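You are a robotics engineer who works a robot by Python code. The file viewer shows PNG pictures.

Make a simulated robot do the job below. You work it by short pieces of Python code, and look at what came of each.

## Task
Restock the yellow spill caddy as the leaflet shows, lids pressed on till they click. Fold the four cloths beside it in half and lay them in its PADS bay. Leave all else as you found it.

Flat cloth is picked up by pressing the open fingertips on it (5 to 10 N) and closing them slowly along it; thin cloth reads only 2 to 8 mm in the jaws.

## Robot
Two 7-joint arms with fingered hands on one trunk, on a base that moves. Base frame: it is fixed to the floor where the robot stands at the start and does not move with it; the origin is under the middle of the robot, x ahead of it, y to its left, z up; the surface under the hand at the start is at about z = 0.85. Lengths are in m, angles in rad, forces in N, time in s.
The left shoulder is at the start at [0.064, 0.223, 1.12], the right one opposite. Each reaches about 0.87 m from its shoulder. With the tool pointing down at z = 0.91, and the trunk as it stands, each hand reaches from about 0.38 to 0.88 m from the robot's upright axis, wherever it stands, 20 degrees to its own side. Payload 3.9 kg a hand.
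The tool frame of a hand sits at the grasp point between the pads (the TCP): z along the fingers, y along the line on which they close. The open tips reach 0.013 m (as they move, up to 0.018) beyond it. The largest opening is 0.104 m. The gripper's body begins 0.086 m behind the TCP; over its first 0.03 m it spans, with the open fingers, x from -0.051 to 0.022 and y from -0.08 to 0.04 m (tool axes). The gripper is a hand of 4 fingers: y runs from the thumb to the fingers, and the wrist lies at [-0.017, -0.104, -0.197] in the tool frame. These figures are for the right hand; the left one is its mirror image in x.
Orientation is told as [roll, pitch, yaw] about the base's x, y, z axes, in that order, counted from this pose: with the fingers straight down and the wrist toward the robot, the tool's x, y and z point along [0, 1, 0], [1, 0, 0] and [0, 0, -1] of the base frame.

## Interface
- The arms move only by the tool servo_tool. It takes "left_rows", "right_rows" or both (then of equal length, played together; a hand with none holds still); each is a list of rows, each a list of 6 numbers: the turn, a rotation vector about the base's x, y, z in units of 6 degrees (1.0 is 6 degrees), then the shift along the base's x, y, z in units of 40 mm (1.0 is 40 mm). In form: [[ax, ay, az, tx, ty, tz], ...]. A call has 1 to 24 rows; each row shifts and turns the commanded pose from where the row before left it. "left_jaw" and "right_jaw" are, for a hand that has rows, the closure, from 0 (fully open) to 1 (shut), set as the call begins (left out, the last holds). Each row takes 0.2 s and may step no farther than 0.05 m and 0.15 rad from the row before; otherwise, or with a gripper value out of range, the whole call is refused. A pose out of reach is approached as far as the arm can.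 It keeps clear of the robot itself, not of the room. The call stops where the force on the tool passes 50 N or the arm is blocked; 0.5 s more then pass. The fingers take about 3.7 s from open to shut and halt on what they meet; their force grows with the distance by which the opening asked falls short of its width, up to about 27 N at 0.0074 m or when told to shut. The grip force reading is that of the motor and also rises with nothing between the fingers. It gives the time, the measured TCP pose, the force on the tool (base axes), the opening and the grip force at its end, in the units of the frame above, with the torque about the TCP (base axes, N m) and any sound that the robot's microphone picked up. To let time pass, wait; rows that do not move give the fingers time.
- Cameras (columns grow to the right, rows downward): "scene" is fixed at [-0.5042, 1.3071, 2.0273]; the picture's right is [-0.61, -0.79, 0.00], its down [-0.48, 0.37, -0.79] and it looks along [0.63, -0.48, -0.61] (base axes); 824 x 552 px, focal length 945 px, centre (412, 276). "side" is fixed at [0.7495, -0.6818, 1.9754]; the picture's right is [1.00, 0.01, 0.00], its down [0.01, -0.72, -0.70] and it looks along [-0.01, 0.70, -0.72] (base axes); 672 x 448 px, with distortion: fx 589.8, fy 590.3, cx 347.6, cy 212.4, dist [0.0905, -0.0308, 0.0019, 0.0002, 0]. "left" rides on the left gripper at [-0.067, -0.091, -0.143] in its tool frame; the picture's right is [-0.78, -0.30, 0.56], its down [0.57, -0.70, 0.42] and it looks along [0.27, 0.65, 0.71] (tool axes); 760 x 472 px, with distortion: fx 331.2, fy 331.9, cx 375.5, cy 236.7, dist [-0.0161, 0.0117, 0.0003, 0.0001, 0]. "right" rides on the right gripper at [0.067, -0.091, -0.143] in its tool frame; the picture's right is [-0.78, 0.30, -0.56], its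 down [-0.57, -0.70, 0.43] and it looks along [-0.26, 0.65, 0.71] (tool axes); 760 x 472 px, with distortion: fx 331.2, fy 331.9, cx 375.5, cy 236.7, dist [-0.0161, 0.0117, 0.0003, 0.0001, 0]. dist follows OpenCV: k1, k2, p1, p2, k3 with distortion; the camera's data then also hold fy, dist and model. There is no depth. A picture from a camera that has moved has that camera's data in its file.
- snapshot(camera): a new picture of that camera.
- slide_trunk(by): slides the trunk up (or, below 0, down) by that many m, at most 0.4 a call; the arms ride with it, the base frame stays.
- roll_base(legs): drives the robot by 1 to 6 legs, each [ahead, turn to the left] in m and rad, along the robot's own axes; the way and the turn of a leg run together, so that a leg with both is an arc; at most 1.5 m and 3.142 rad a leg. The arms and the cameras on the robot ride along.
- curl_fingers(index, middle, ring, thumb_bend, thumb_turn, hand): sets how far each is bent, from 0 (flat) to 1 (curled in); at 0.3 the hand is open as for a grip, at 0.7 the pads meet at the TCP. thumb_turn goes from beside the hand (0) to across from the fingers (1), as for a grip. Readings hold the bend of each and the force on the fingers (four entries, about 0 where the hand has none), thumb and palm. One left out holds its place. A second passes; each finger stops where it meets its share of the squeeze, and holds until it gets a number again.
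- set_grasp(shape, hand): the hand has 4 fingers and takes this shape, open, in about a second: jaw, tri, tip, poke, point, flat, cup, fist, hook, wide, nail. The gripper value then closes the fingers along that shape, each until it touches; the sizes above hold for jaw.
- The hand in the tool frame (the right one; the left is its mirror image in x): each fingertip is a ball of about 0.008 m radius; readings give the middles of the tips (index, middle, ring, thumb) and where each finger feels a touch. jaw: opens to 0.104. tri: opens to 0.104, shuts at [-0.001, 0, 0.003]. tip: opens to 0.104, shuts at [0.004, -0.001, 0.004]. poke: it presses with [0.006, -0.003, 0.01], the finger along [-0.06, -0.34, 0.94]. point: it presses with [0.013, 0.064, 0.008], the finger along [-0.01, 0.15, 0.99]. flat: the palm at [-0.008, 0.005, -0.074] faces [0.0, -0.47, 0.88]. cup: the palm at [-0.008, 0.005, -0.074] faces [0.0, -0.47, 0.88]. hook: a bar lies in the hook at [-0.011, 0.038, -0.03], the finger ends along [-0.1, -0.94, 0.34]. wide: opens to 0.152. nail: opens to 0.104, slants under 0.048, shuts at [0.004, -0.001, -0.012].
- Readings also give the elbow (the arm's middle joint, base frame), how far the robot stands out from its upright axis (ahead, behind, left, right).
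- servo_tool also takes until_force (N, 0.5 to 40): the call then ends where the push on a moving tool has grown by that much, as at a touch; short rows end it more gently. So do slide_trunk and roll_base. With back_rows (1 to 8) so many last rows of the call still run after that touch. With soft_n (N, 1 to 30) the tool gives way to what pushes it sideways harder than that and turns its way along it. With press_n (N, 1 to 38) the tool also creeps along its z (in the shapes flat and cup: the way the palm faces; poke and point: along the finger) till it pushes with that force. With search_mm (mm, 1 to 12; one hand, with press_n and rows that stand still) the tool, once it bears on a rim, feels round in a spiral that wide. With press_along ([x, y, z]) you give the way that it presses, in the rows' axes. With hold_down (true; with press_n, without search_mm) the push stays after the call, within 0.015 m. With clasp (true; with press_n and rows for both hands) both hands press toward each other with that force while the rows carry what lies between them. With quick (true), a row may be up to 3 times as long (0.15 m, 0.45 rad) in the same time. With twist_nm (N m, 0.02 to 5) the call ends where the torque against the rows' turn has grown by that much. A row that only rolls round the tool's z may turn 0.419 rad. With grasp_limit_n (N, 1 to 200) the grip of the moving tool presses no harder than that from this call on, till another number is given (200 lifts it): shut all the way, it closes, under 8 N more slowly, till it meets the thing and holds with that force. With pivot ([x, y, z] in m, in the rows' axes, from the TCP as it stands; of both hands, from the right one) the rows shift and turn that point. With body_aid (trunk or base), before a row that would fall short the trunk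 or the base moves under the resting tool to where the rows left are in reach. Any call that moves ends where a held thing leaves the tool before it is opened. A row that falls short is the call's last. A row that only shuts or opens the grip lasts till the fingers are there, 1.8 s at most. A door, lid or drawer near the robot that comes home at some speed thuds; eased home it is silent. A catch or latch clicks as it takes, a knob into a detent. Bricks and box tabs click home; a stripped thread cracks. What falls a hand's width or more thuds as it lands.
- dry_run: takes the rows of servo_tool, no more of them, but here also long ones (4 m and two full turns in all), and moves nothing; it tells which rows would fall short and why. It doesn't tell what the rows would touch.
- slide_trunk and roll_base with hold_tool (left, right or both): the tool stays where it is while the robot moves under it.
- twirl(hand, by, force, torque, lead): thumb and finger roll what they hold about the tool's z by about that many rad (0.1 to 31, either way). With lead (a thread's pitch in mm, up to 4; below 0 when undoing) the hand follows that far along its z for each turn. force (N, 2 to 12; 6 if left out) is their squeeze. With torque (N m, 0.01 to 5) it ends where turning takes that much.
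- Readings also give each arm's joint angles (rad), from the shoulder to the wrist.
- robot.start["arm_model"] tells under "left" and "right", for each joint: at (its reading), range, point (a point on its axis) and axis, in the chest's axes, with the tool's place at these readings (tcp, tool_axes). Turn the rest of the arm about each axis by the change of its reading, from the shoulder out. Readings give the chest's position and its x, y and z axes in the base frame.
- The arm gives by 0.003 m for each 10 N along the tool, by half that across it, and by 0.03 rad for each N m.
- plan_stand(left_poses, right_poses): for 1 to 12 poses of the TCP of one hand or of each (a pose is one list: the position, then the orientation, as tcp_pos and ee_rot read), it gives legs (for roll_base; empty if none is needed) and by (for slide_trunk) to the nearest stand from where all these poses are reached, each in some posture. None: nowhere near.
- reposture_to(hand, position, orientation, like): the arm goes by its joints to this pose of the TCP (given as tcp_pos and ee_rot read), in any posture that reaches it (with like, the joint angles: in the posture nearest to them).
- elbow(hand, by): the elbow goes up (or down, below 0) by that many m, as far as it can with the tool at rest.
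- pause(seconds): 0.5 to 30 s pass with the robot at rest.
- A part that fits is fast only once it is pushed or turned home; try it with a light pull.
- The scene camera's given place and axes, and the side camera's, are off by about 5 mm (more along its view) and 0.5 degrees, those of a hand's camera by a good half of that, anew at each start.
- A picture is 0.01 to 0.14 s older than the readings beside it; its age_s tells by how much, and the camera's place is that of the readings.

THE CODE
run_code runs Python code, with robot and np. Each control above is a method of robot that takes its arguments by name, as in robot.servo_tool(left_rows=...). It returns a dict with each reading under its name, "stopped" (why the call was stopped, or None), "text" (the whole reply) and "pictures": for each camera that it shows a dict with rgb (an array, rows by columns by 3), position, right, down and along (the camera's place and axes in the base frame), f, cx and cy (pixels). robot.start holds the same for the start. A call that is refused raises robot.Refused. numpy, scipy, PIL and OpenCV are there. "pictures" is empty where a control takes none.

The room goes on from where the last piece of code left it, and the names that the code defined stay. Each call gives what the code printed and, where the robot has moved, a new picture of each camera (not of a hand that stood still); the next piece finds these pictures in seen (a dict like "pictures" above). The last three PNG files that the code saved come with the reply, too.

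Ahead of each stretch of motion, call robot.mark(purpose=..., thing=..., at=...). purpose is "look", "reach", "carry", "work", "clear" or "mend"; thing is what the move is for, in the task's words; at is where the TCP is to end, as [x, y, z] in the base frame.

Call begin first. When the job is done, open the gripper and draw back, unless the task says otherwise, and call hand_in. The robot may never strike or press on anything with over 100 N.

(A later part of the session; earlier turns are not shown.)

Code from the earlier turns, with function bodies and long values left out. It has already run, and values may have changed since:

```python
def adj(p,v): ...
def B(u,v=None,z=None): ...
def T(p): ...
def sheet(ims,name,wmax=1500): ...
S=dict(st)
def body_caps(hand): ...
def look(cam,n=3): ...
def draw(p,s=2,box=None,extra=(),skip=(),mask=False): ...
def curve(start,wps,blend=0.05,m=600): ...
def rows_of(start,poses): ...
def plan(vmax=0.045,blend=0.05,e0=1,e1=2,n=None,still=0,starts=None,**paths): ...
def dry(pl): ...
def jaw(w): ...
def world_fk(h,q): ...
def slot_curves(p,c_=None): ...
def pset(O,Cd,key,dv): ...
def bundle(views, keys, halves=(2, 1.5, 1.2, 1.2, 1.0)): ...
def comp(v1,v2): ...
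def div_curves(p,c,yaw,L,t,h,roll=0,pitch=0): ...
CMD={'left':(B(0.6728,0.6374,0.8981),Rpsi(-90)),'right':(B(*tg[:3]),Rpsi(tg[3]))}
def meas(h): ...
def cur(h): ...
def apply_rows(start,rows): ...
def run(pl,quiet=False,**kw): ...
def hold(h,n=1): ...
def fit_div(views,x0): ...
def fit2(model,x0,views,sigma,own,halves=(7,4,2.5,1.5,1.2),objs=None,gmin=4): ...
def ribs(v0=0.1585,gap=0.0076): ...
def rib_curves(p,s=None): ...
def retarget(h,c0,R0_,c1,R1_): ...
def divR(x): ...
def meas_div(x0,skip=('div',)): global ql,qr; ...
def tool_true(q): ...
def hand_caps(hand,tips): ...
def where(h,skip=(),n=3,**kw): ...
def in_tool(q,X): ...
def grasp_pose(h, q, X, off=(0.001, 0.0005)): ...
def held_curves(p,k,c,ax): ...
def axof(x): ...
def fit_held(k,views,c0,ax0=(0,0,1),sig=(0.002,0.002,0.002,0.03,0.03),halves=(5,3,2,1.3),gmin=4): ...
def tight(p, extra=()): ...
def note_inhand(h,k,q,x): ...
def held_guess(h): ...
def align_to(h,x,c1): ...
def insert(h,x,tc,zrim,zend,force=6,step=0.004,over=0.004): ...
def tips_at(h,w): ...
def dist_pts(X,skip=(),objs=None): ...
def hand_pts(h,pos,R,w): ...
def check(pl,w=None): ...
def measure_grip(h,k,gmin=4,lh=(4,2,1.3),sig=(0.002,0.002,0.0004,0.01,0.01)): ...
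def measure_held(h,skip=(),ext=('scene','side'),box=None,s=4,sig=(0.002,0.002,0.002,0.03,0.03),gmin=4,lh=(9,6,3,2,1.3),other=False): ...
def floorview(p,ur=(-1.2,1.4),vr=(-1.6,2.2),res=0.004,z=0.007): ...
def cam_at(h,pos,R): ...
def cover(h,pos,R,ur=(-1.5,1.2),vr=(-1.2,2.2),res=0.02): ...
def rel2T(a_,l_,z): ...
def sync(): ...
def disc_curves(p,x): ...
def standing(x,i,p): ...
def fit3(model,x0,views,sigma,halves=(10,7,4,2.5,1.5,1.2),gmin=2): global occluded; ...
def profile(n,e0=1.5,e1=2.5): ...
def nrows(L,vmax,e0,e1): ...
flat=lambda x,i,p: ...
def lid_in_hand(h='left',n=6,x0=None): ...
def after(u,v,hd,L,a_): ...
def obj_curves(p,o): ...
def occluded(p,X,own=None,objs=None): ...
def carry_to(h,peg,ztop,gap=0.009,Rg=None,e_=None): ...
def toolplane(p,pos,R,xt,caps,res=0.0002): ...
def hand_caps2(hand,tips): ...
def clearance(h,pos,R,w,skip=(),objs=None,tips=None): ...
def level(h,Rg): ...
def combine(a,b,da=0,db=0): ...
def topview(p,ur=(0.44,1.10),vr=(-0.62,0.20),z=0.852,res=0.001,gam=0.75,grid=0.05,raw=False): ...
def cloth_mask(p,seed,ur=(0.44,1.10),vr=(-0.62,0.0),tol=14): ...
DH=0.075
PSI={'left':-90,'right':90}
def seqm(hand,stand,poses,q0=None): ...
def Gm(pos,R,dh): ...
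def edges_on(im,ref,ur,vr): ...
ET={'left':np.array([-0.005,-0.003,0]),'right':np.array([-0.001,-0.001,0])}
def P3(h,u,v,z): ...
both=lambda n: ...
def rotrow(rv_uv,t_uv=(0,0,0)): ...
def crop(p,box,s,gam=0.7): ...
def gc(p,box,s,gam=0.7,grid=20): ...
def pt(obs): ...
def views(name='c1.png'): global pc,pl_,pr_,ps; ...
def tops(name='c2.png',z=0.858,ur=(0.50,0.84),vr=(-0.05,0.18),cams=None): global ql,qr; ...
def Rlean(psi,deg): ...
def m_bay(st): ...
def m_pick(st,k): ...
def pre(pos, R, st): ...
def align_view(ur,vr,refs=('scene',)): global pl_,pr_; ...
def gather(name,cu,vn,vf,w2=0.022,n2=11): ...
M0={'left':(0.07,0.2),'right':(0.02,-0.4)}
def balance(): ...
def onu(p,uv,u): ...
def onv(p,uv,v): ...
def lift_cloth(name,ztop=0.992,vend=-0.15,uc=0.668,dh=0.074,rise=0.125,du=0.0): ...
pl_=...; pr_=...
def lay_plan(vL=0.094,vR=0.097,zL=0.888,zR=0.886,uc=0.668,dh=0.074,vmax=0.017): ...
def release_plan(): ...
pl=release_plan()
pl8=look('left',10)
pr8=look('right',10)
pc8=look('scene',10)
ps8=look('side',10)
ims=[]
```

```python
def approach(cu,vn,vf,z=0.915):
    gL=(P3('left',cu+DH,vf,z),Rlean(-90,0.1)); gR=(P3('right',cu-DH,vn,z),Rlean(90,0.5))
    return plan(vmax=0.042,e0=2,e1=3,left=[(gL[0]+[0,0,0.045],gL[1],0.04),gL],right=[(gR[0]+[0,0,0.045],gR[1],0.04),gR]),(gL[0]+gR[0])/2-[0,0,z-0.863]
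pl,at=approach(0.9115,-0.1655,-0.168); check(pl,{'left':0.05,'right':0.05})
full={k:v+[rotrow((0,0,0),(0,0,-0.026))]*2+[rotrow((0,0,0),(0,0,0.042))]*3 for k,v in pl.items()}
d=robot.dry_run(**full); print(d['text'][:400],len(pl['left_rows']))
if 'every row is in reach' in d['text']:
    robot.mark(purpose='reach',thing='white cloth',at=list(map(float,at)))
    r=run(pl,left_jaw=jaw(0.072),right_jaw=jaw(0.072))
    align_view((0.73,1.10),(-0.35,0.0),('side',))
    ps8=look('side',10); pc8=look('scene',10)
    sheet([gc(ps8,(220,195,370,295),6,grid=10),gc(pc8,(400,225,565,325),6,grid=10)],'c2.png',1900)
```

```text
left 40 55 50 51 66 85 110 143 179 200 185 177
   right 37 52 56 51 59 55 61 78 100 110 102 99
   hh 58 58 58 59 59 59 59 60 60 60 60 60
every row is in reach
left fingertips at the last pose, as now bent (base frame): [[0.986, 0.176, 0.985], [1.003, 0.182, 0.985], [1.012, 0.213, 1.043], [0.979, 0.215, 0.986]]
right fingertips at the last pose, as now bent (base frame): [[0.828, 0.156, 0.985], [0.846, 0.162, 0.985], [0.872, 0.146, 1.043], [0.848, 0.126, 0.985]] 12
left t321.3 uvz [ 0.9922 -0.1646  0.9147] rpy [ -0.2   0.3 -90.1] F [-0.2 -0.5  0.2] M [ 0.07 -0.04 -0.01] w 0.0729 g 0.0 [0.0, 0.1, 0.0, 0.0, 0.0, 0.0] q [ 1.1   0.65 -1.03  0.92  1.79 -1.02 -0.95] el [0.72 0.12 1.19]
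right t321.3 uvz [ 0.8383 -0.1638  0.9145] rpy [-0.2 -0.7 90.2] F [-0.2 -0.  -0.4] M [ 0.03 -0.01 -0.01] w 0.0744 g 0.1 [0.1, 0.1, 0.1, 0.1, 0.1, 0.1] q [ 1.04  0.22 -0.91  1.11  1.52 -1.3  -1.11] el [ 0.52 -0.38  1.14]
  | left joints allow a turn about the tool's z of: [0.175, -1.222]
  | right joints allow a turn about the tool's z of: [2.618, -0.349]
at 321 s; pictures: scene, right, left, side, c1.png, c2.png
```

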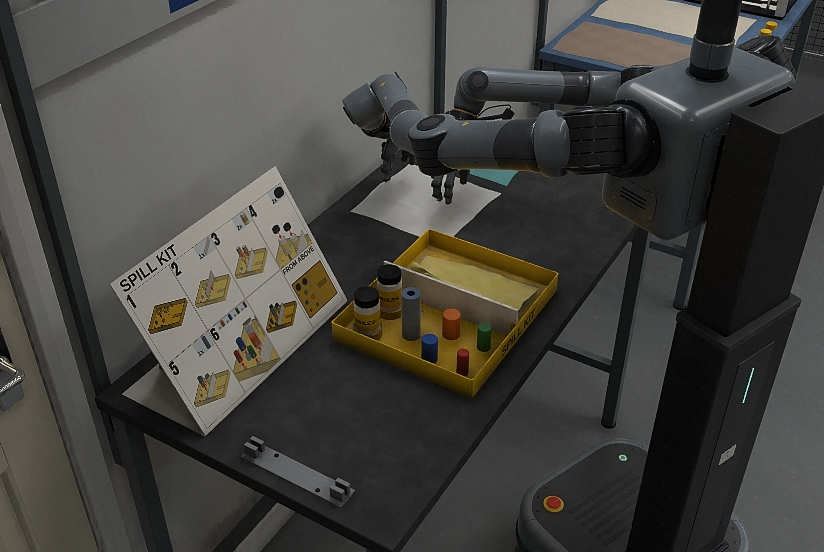

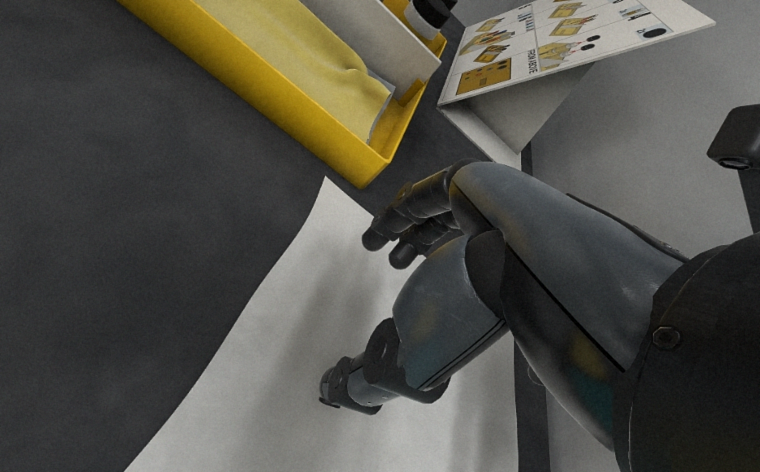

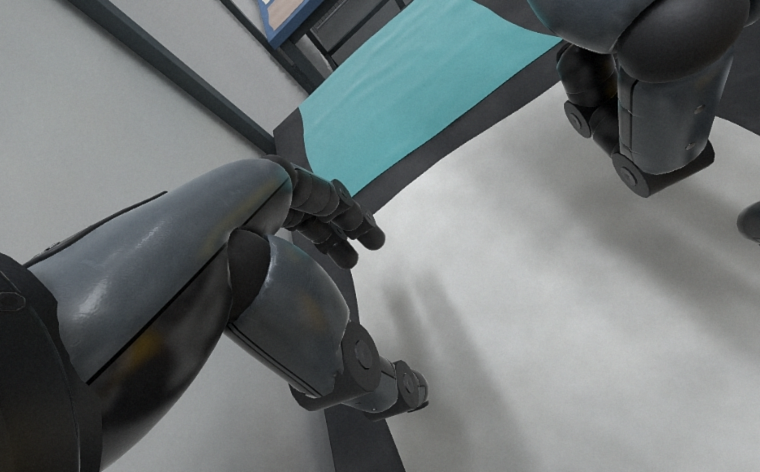

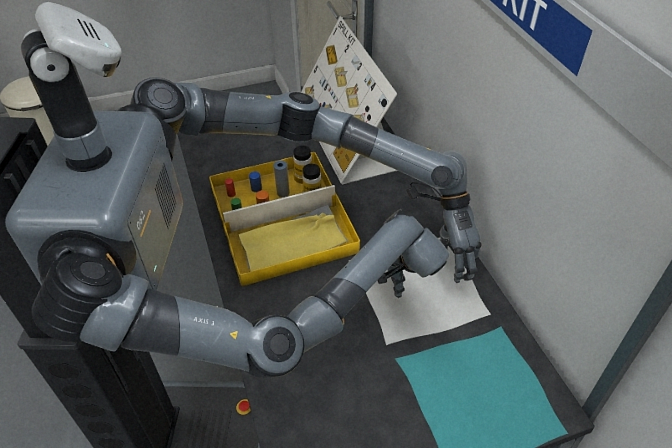

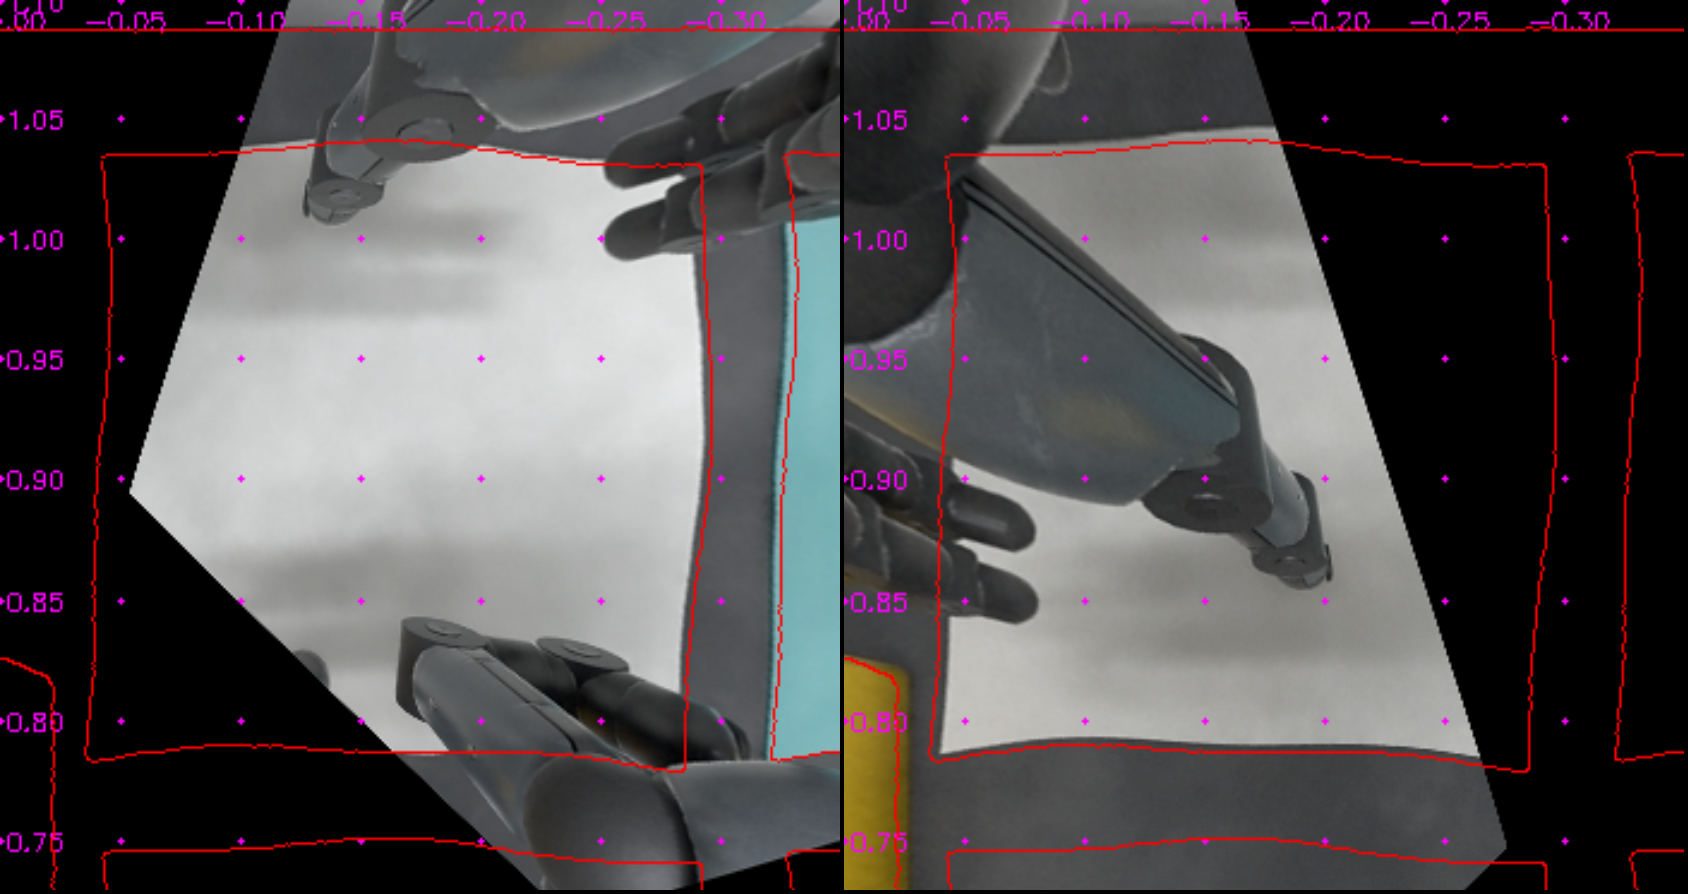

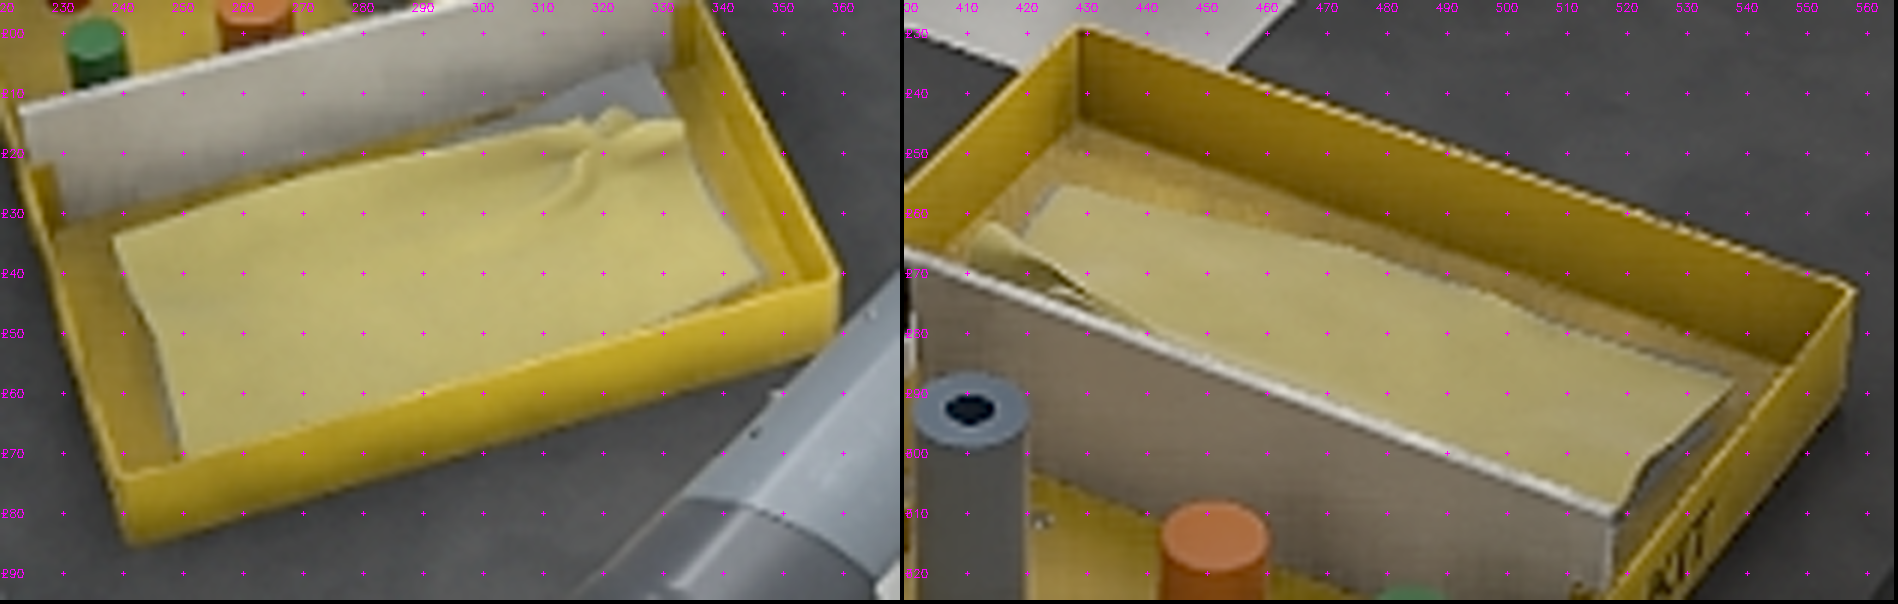

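```python
sheet([gc(look('right',10),(300,30,440,190),7,grid=10,gam=0.7)],'c1.png',1900)
ET['right']=np.array([-0.002,0.002,0]); ET['left']=np.array([-0.003,-0.003,0])
def press_on(name,cu,vn,vf,lL=0.1,lR=0.5):
    gL=(P3('left',cu+DH,vf,0.870),Rlean(-90,lL)); gR=(P3('right',cu-DH,vn,0.870),Rlean(90,lR))
    r=run(plan(vmax=0.02,e0=1,e1=2,left=[gL],right=[gR]))
    if r.get('stopped'): return r
    for h in PSI: M0[h]=(T(S[h+'_torque'])[0],T(S[h+'_wrist_force'])[2])
    robot.mark(purpose='work',thing=name+' cloth',at=list(map(float,(gL[0]+gR[0])/2-[0,0,0.007])))
    r=run(both(6),press_n=7); print(balance()); return r
r=press_on('white',0.9115,-0.1655,-0.168)
```

```text
left t322.5 uvz [ 0.9901 -0.1649  0.8705] rpy [ -0.2   0.3 -90.1] F [-0.2 -0.2  0.4] M [ 0.06 -0.04  0.  ] w 0.0729 g 0.1 [0.0, 0.0, 0.0, 0.1, 0.0, 0.1] q [ 1.07  0.55 -1.01  0.76  1.78 -1.   -1.06] el [0.71 0.1  1.18]
right t322.5 uvz [ 0.8386 -0.1668  0.869 ] rpy [-0.2 -0.7 90.1] F [-0.1 -0.1 -0.5] M [ 0.02  0.   -0.01] w 0.0744 g 0.0 [0.0, 0.0, 0.0, 0.0, 0.0, 0.0] q [ 1.02  0.16 -0.92  0.97  1.51 -1.25 -1.21] el [ 0.52 -0.36  1.13]
  | left joints allow a turn about the tool's z of: [0.0, -0.349]
  | right joints allow a turn about the tool's z of: [2.443, -0.175]
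left t324.2 uvz [ 0.9894 -0.1653  0.863 ] rpy [  0.1   0.1 -90.3] F [-1.5  0.9  6.9] M [ 0.08 -0.05 -0.04] w 0.0723 g 0.0 [0.0, 0.1, 0.1, 0.0, 0.1, 0.0] q [ 1.07  0.52 -1.    0.7   1.78 -0.99 -1.1 ] el [0.71 0.09 1.17]
right t324.2 uvz [ 0.8379 -0.1676  0.8636] rpy [-0.4 -0.2 90.1] F [ 0.1 -1.7  7.4] M [-0.32  0.    0.  ] w 0.0648 g 0.9 [0.0, 0.0, 0.0, 0.0, 0.0, 0.1] q [ 1.02  0.14 -0.93  0.94  1.5  -1.24 -1.23] el [ 0.52 -0.36  1.13]
  | left joints allow a turn about the tool's z of: [0.0, -0.524]
  | right joints allow a turn about the tool's z of: [2.443, -0.175]
  (left: aim taken from the reading; it differed by [-0.0001 -0.0003 -0.007 ])
  (right: aim taken from the reading; it differed by [-0.0006 -0.0001 -0.0064])
{'left': np.float64(0.001386451651721026), 'right': np.float64(-0.04083208859232436)}
at 324 s; pictures: scene, right, left, side, c1.png
```

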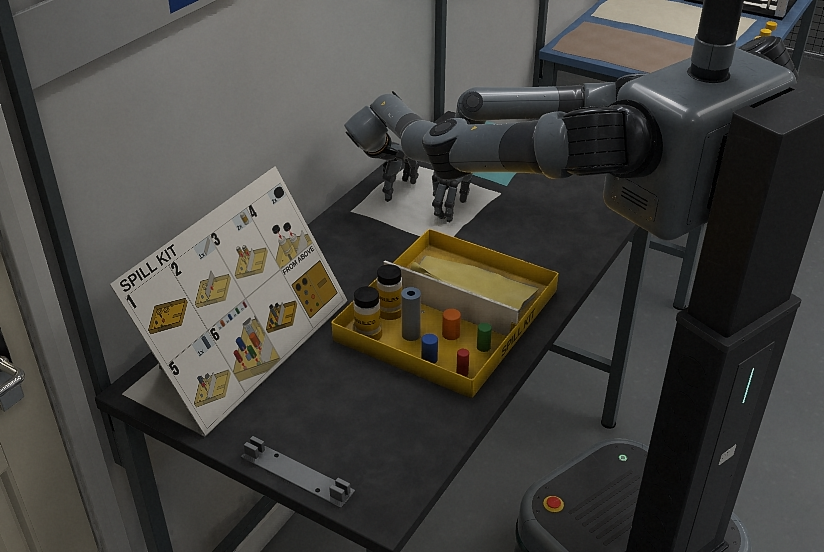

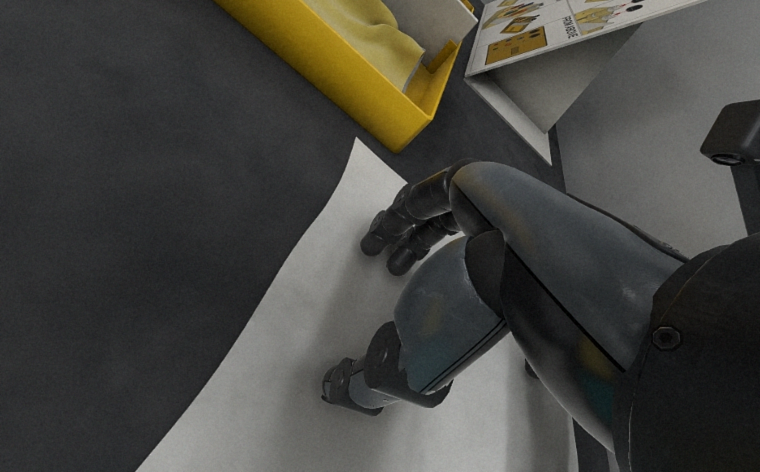

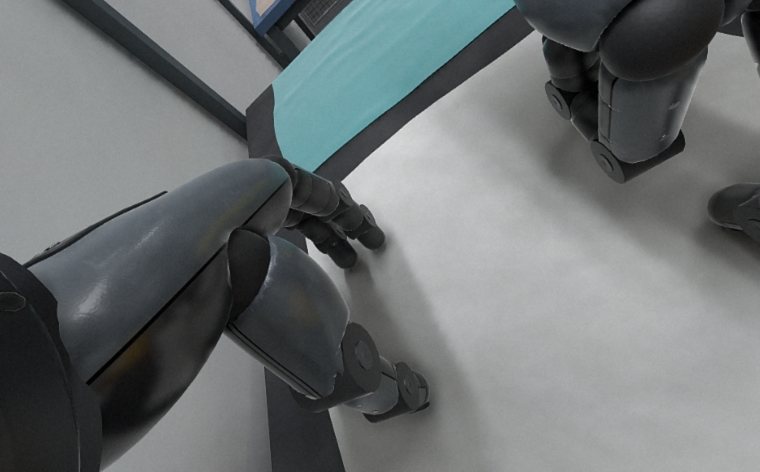

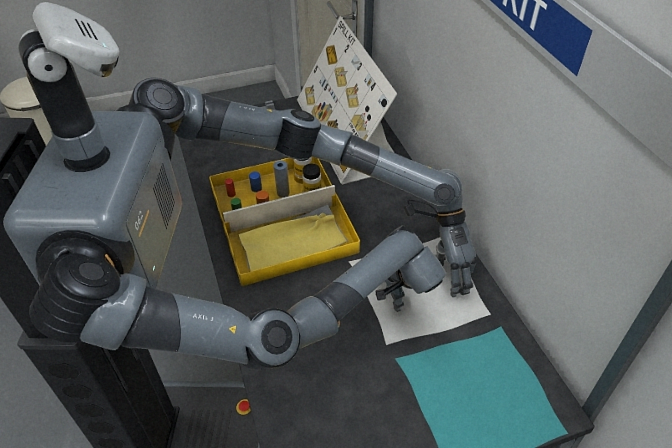

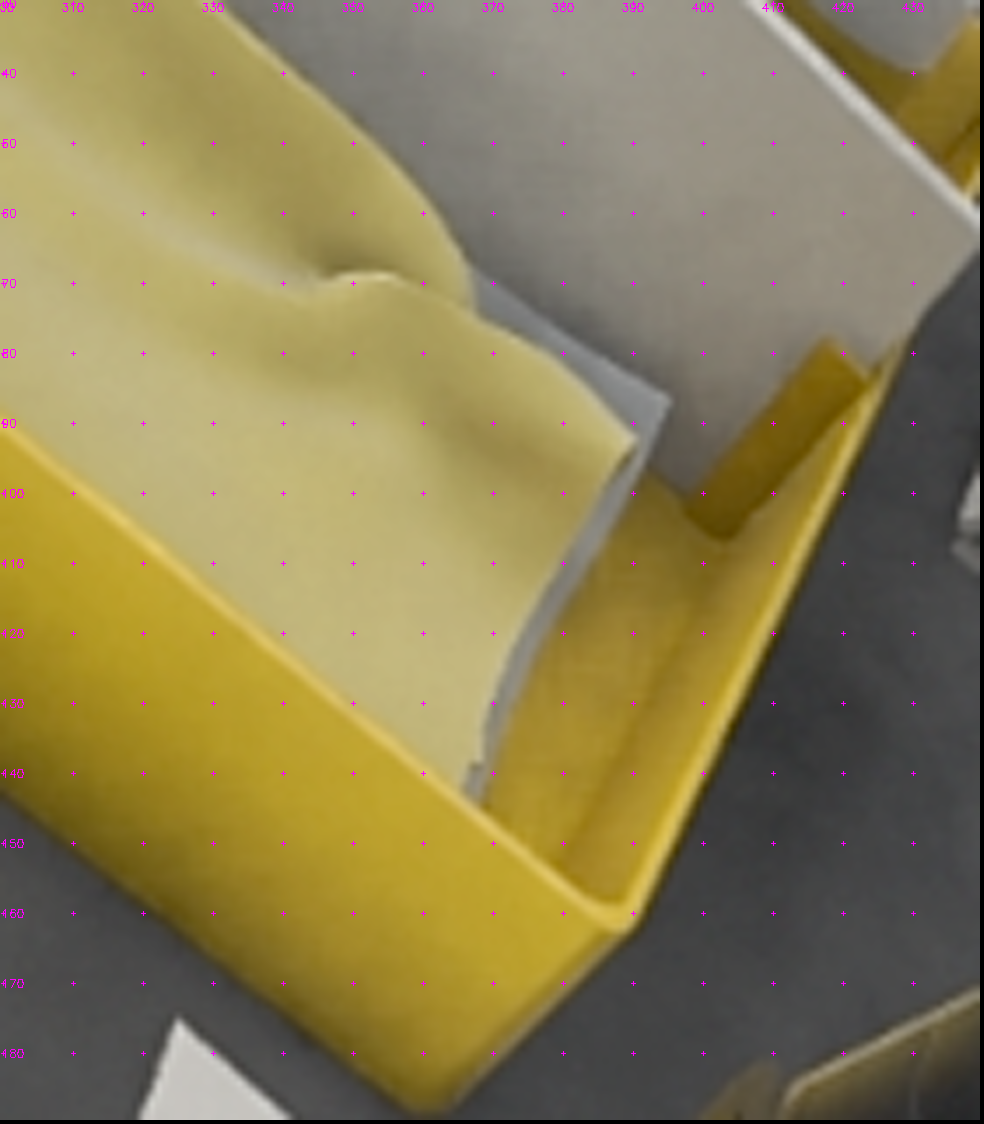

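```python
print(S['left_fingertips'],S['right_fingertips'])
pl=both(3); pl['right_rows'][0:1]=[rotrow((-0.9,0,0))]
r=run(pl,press_n=7); b_=balance(); print(b_,S['right_fingertips'])
def close_look():
    global pl_,pr_
    print(S['left_fingertips'],S['right_fingertips'])
    pl_=look('left',4); pr_=look('right',4)
    sheet([gc(pl_,(260,100,760,472),1.8),gc(pr_,(200,130,620,472),2.1)],'c1.png',1900)
if max(abs(v_) for v_ in b_.values())<0.033:
    r=run(both(10),press_n=7,left_jaw=jaw(0.02),right_jaw=jaw(0.02)); close_look()
```

```text
[[-0.0111, 0.0437, 0.0035], [0.0105, 0.043, 0.0036], [0.0297, -0.0075, -0.054], [-0.0002, -0.0459, 0.0033]] [[0.0105, 0.0387, 0.0043], [-0.0109, 0.0381, 0.0035], [-0.0298, -0.006, -0.0608], [-0.0007, -0.0449, 0.0026]]
left t325.3 uvz [ 0.9894 -0.1651  0.8633] rpy [  0.1   0.1 -90.3] F [-1.7  1.1  7.6] M [ 0.09 -0.05 -0.03] w 0.0726 g 8.8 [0.0, 0.0, 0.1, 0.1, 0.0, 0.0] q [ 1.07  0.52 -1.    0.7   1.78 -0.99 -1.1 ] el [0.71 0.09 1.17]
right t325.3 uvz [ 0.8383 -0.167   0.8638] rpy [-0.2  0.2 90.1] F [-0.1 -2.1  6.7] M [-0.02  0.03  0.03] w 0.0639 g 0.3 [0.0, 0.0, 0.0, 0.0, 0.1, 0.1] q [ 1.03  0.14 -0.93  0.93  1.5  -1.25 -1.22] el [ 0.52 -0.36  1.13]
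  | left joints allow a turn about the tool's z of: [0.0, -0.524]
  | right joints allow a turn about the tool's z of: [2.443, -0.175]
  (left: aim taken from the reading; it differed by [-0.      0.0002  0.0003])
  (right: aim taken from the reading; it differed by [0.0003 0.0006 0.0002])
{'left': np.float64(0.0022459611980695767), 'right': np.float64(-0.0027688789067143653)} [[0.0101, 0.0378, 0.0044], [-0.0109, 0.0381, 0.0035], [-0.0298, -0.0068, -0.0548], [-0.0005, -0.042, 0.0028]]
left t328.0 uvz [ 0.9891 -0.167   0.8632] rpy [  0.   -0.4 -90.1] F [-1.2 -3.3  7.9] M [-0.13  0.04  0.01] w 0.0165 g 0.8 [0.1, 0.1, 0.0, 0.0, 0.0, 0.0] q [ 1.07  0.51 -0.99  0.69  1.79 -1.   -1.11] el [0.71 0.09 1.17]
right t328.0 uvz [ 0.8372 -0.1635  0.8638] rpy [-0.1 -0.4 90.1] F [0.1 3.4 8.1] M [ 0.2   0.07 -0.02] w 0.0159 g 2.0 [0.5, 0.0, 0.0, 0.1, 0.0, 0.0] q [ 1.02  0.13 -0.93  0.93  1.5  -1.24 -1.23] el [ 0.52 -0.36  1.13]
  | left joints allow a turn about the tool's z of: [0.0, -0.524]
  | right joints allow a turn about the tool's z of: [2.443, -0.175]
  (left: aim taken from the reading; it differed by [-0.0003 -0.0019 -0.0001])
  (right: aim taken from the reading; it differed by [-0.0011  0.0035  0.    ])
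[[-0.007, 0.0168, 0.0039], [0.0106, 0.0133, 0.0027], [0.0303, -0.0056, -0.0618], [-0.0008, -0.0126, 0.0018]] [[0.0083, 0.0163, 0.0038], [-0.0114, 0.0133, 0.0034], [-0.0298, -0.0054, -0.064], [0.001, -0.0095, 0.0009]]
at 328 s; pictures: scene, right, left, side, c1.png
```

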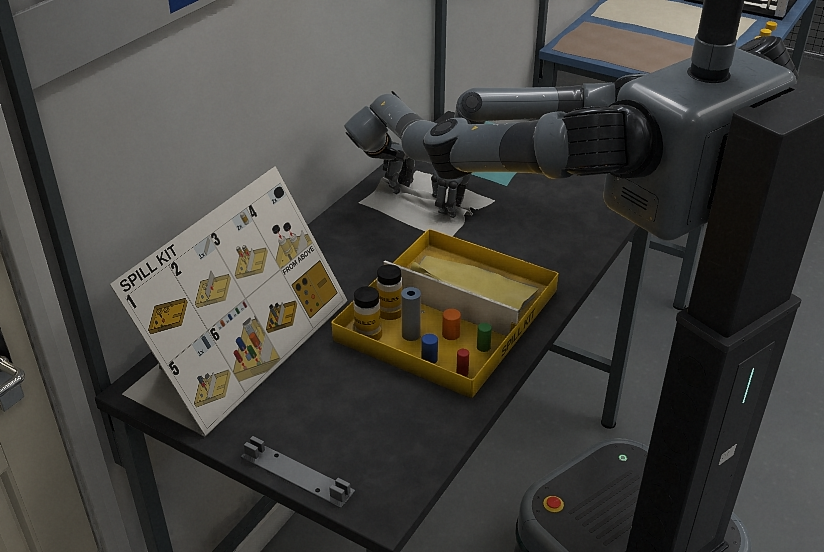

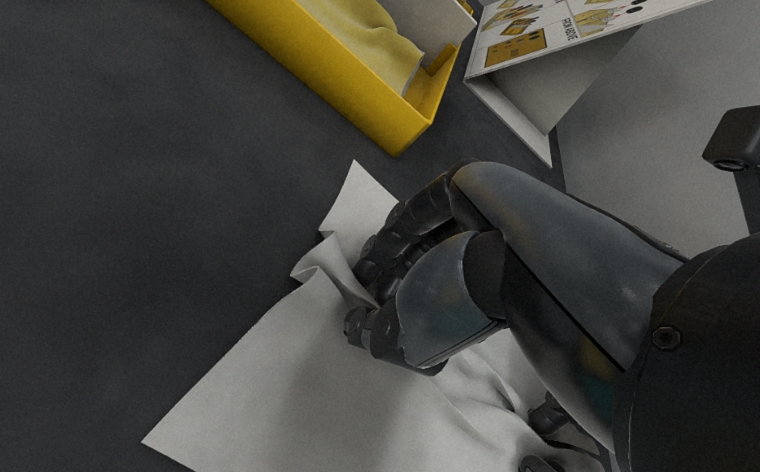

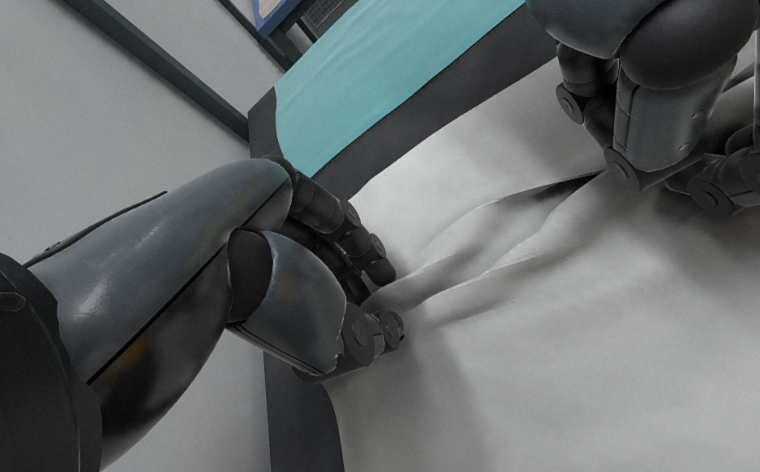

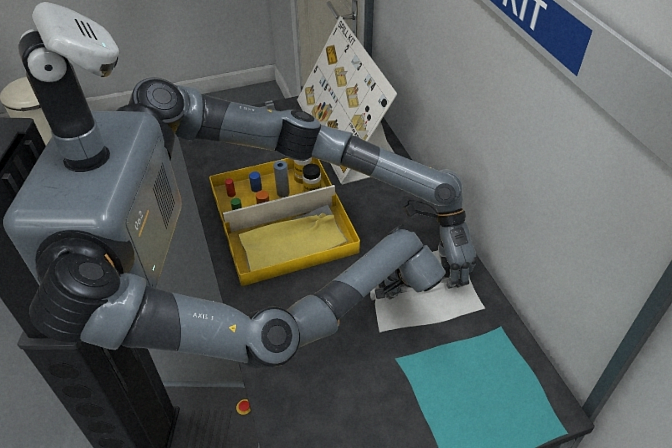

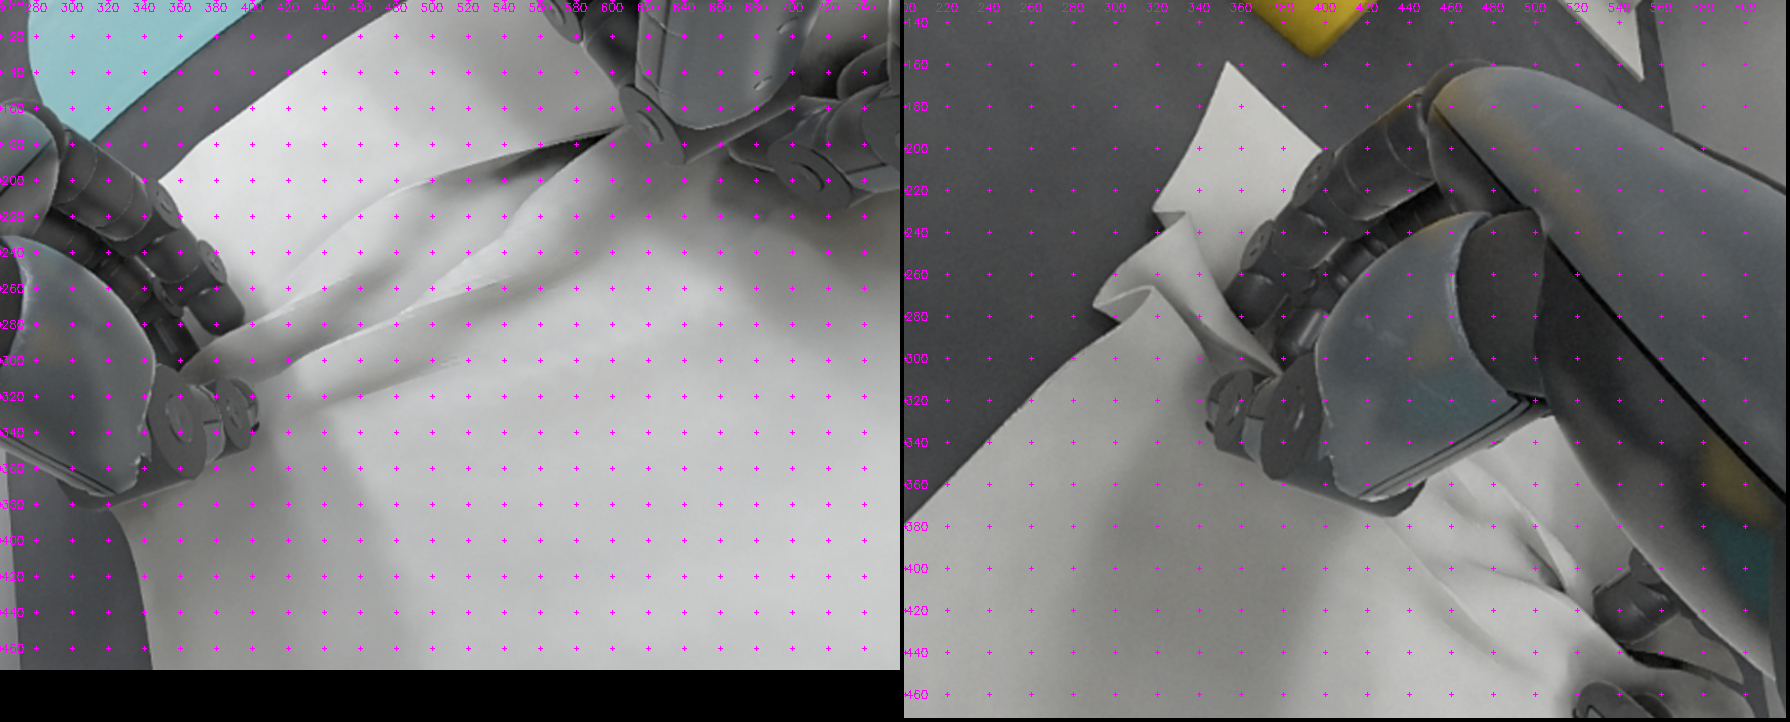

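```python
robot.mark(purpose="reach", thing="white cloth", at=[float(x) for x in CMD['right'][0]] if isinstance(CMD['right'],(list,tuple)) else [0.837,-0.1635,0.864])
r=run(both(5),left_jaw=1.0,right_jaw=1.0,grasp_limit_n=10)
close_look()
import inspect
```

```text
left t329.6 uvz [ 0.9892 -0.1684  0.8631] rpy [  0.   -0.4 -90.2] F [-1.3 -5.2  8.3] M [-0.1   0.01  0.04] w 0.0084 g 10.3 [0.0, 0.0, 0.1, 0.1, 0.0, 0.0] q [ 1.07  0.51 -0.99  0.69  1.79 -0.99 -1.11] el [0.71 0.09 1.17]
right t329.6 uvz [ 0.8371 -0.1634  0.8633] rpy [-0.1 -0.4 90.1] F [-0.2  4.3  6.7] M [ 0.19  0.06 -0.02] w 0.0096 g 10.0 [1.0, 0.1, 0.1, 0.0, 0.1, 0.0] q [ 1.02  0.13 -0.93  0.93  1.5  -1.24 -1.23] el [ 0.52 -0.36  1.13]
  | left joints allow a turn about the tool's z of: [0.0, -0.524]
  | right joints allow a turn about the tool's z of: [2.443, -0.175]
[[-0.0082, 0.0115, 0.0041], [0.0115, 0.007, 0.0023], [0.0298, -0.0045, -0.0633], [-0.0015, -0.0038, -0.0001]] [[0.008, 0.0126, 0.0027], [-0.0113, 0.0077, 0.0026], [-0.0298, -0.0054, -0.064], [0.0007, -0.0043, 0.0001]]
at 330 s; pictures: scene, right, left, side, c1.png
```

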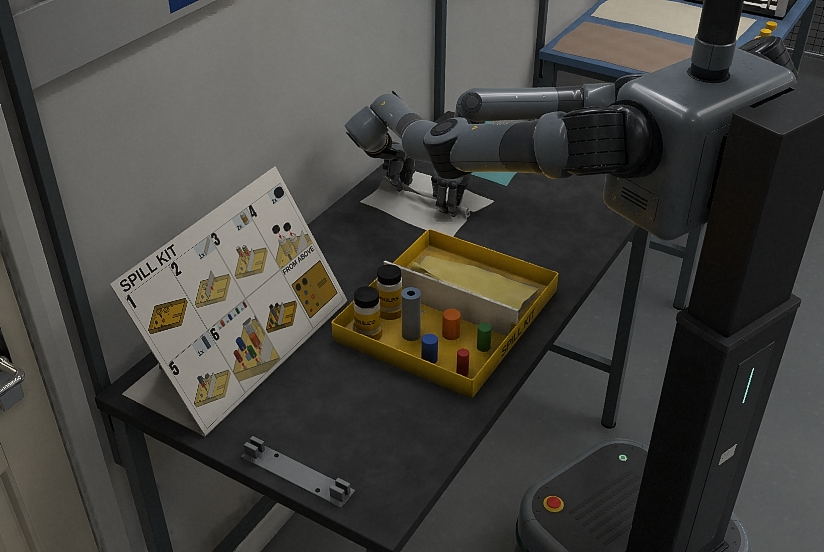

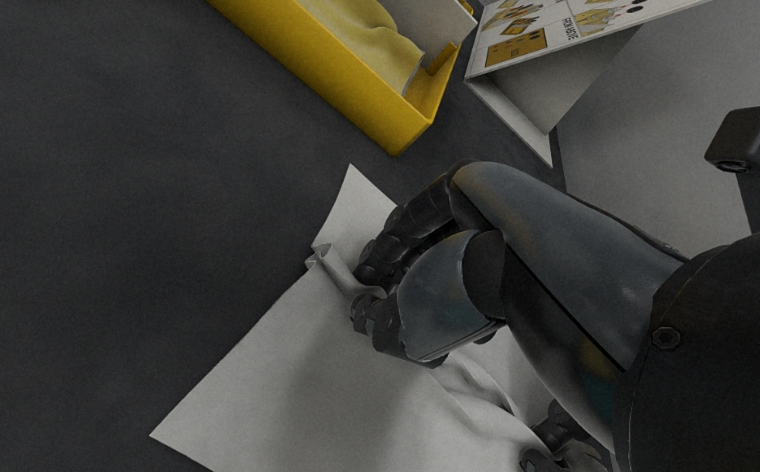

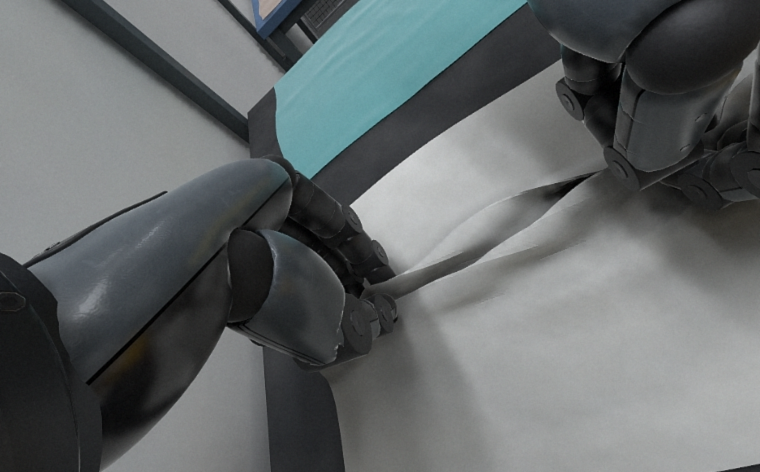

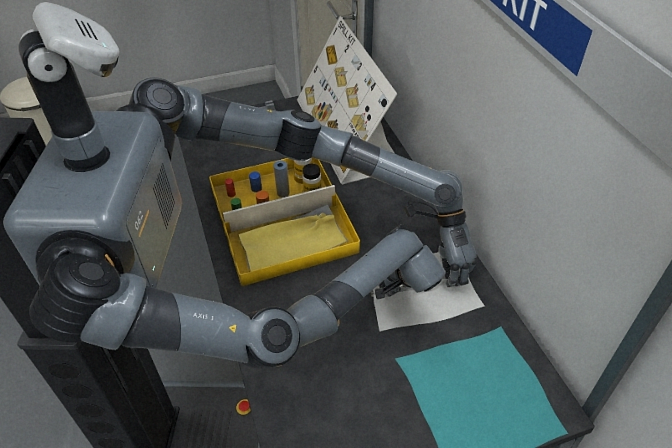

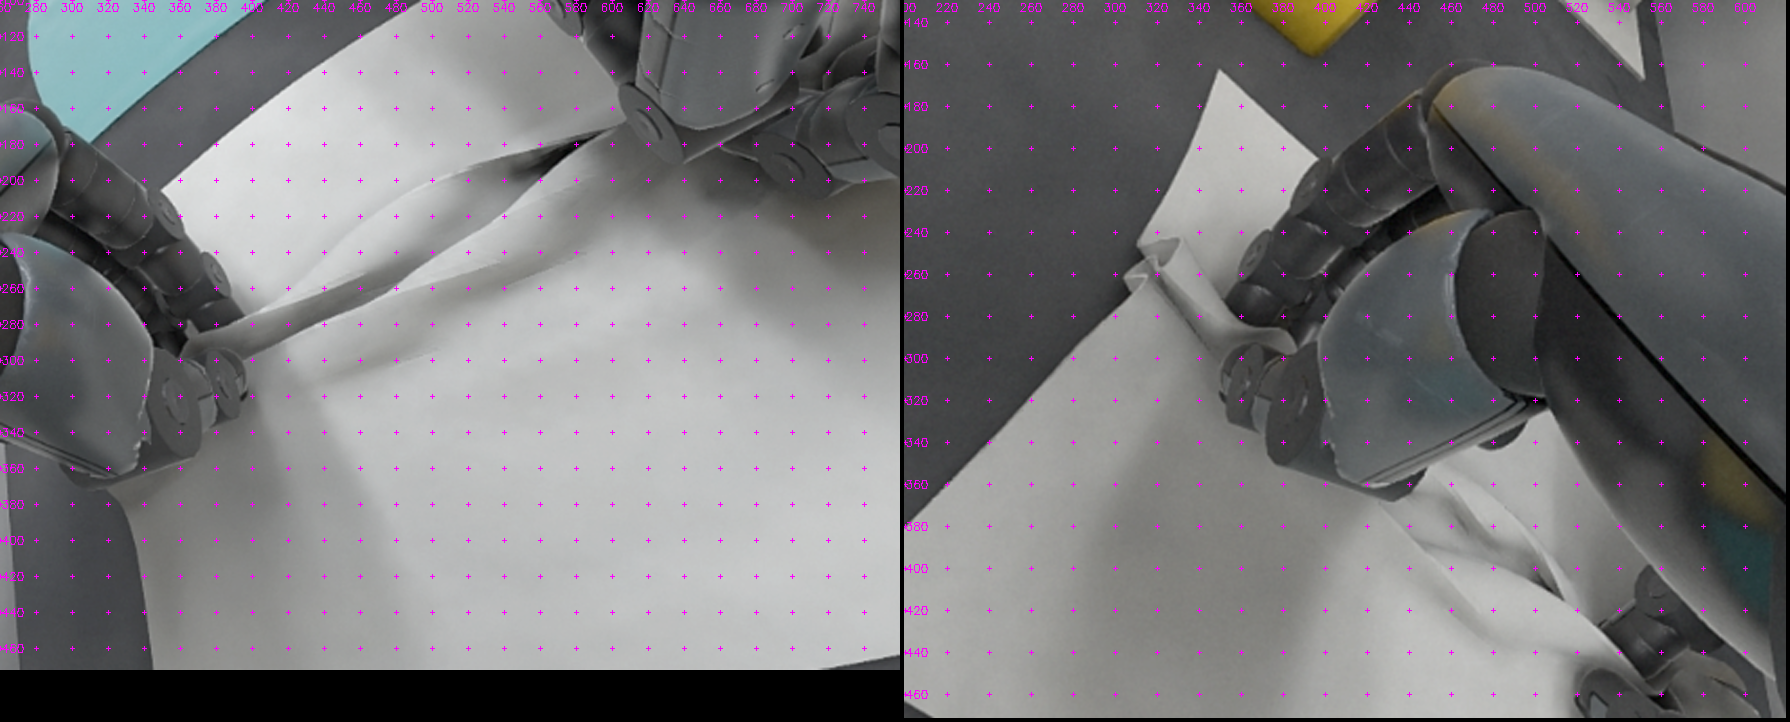

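```python
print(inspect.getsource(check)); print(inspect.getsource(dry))
pl,at=lift_cloth('white',ztop=0.995,du=-0.025,dh=0.074)
print(len(pl['left_rows']),T(at))
print(check(pl,0.009))
```

```text
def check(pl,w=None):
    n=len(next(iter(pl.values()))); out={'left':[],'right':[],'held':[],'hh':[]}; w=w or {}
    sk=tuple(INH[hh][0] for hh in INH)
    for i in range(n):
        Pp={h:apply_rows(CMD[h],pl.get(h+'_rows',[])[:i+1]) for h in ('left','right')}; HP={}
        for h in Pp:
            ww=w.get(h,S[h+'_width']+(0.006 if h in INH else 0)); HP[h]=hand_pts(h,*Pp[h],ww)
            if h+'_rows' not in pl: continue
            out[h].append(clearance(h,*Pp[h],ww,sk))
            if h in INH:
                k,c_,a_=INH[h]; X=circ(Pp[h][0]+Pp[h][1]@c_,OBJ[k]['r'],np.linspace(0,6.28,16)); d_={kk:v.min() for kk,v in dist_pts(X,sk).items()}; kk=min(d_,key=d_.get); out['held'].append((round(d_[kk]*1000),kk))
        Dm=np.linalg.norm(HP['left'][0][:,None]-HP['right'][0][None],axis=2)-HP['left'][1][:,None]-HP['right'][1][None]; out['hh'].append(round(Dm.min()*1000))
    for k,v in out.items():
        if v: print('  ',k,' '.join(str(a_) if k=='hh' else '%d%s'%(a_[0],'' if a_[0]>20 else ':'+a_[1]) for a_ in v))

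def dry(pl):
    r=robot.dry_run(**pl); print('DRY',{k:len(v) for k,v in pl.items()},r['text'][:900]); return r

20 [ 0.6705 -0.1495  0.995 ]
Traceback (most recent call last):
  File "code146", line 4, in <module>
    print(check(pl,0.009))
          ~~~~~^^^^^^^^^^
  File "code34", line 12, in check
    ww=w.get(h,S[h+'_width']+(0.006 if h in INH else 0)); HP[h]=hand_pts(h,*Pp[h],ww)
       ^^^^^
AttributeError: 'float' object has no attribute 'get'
at 330 s; pictures: none, as the robot has not moved
```

```python
check(pl); r=dry(pl)
for h in PSI:
    print(h,[list(np.round(T(apply_rows(CMD[h],pl[h+'_rows'][:i+1])[0]),3)) for i in range(len(pl[h+'_rows']))])
```

```text
left 138 140 143 146 154 166 184 198 197 189 176 164 154 148 145 144 143 143 142 142
   right 95 95 95 96 98 103 113 125 136 142 142 142 142 141 141 141 141 141 140 140
   hh 57 57 57 57 57 57 57 57 57 57 58 58 59 59 60 60 60 61 61 61
DRY {'left_rows': 20, 'right_rows': 20} every row is in reach
left fingertips at the last pose, as now bent (base frame): [[0.746, 0.114, 0.984], [0.762, 0.126, 0.986], [0.775, 0.143, 1.053], [0.746, 0.132, 0.989]]
right fingertips at the last pose, as now bent (base frame): [[0.602, 0.074, 0.987], [0.621, 0.077, 0.988], [0.643, 0.073, 1.054], [0.614, 0.062, 0.99]]
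left [[np.float64(0.989), np.float64(-0.167), np.float64(0.866)], [np.float64(0.989), np.float64(-0.167), np.float64(0.869)], [np.float64(0.989), np.float64(-0.167), np.float64(0.873)], [np.float64(0.988), np.float64(-0.167), np.float64(0.879)], [np.float64(0.985), np.float64(-0.167), np.float64(0.891)], [np.float64(0.981), np.float64(-0.167), np.float64(0.909)], [np.float64(0.976), np.float64(-0.167), np.float64(0.932)], [np.float64(0.97), np.float64(-0.167), np.float64(0.956)], [np.float64(0.958), np.float64(-0.166), np.float64(0.976)], [np.float64(0.937), np.float64(-0.165), np.float64(0.988)], [np.float64(0.913), np.float64(-0.162), np.float64(0.99)], [np.float64(0.889), np.float64(-0.16), np.float64(0.991)], [np.float64(0.865), np.float64(-0.158), np.float64(0.991)], [np.float64(0.841), np.float64(-0.156), np.float64(0.992)], [np.float64(0.817), np.float64(-0.154), np.float64(0.993)], [np.float64(0.793), np.float64(-0.151), np.float64(0.994)], [np.float64(0.774), np.float64(-0.15), np.float64(0.994)], [np.float64(0.759), np.float64(-0.148), np.float64(0.995)], [np.float64(0.75), np.float64(-0.147), np.float64(0.995)], [np.float64(0.745), np.float64(-0.147), np.float64(0.995)]]
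right [[np.float64(0.837), np.float64(-0.163), np.float64(0.867)], [np.float64(0.837), np.float64(-0.163), np.float64(0.87)], [np.float64(0.837), np.float64(-0.163), np.float64(0.874)], [np.float64(0.836), np.float64(-0.163), np.float64(0.88)], [np.float64(0.833), np.float64(-0.163), np.float64(0.891)], [np.float64(0.83), np.float64(-0.163), np.float64(0.909)], [np.float64(0.825), np.float64(-0.163), np.float64(0.932)], [np.float64(0.819), np.float64(-0.163), np.float64(0.955)], [np.float64(0.807), np.float64(-0.163), np.float64(0.976)], [np.float64(0.786), np.float64(-0.162), np.float64(0.987)], [np.float64(0.763), np.float64(-0.161), np.float64(0.989)], [np.float64(0.739), np.float64(-0.16), np.float64(0.99)], [np.float64(0.715), np.float64(-0.158), np.float64(0.991)], [np.float64(0.691), np.float64(-0.157), np.float64(0.991)], [np.float64(0.667), np.float64(-0.156), np.float64(0.992)], [np.float64(0.644), np.float64(-0.155), np.float64(0.993)], [np.float64(0.625), np.float64(-0.154), np.float64(0.994)], [np.float64(0.61), np.float64(-0.153), np.float64(0.994)], [np.float64(0.601), np.float64(-0.152), np.float64(0.995)], [np.float64(0.596), np.float64(-0.152), np.float64(0.995)]]
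at 330 s; pictures: scene, side
```

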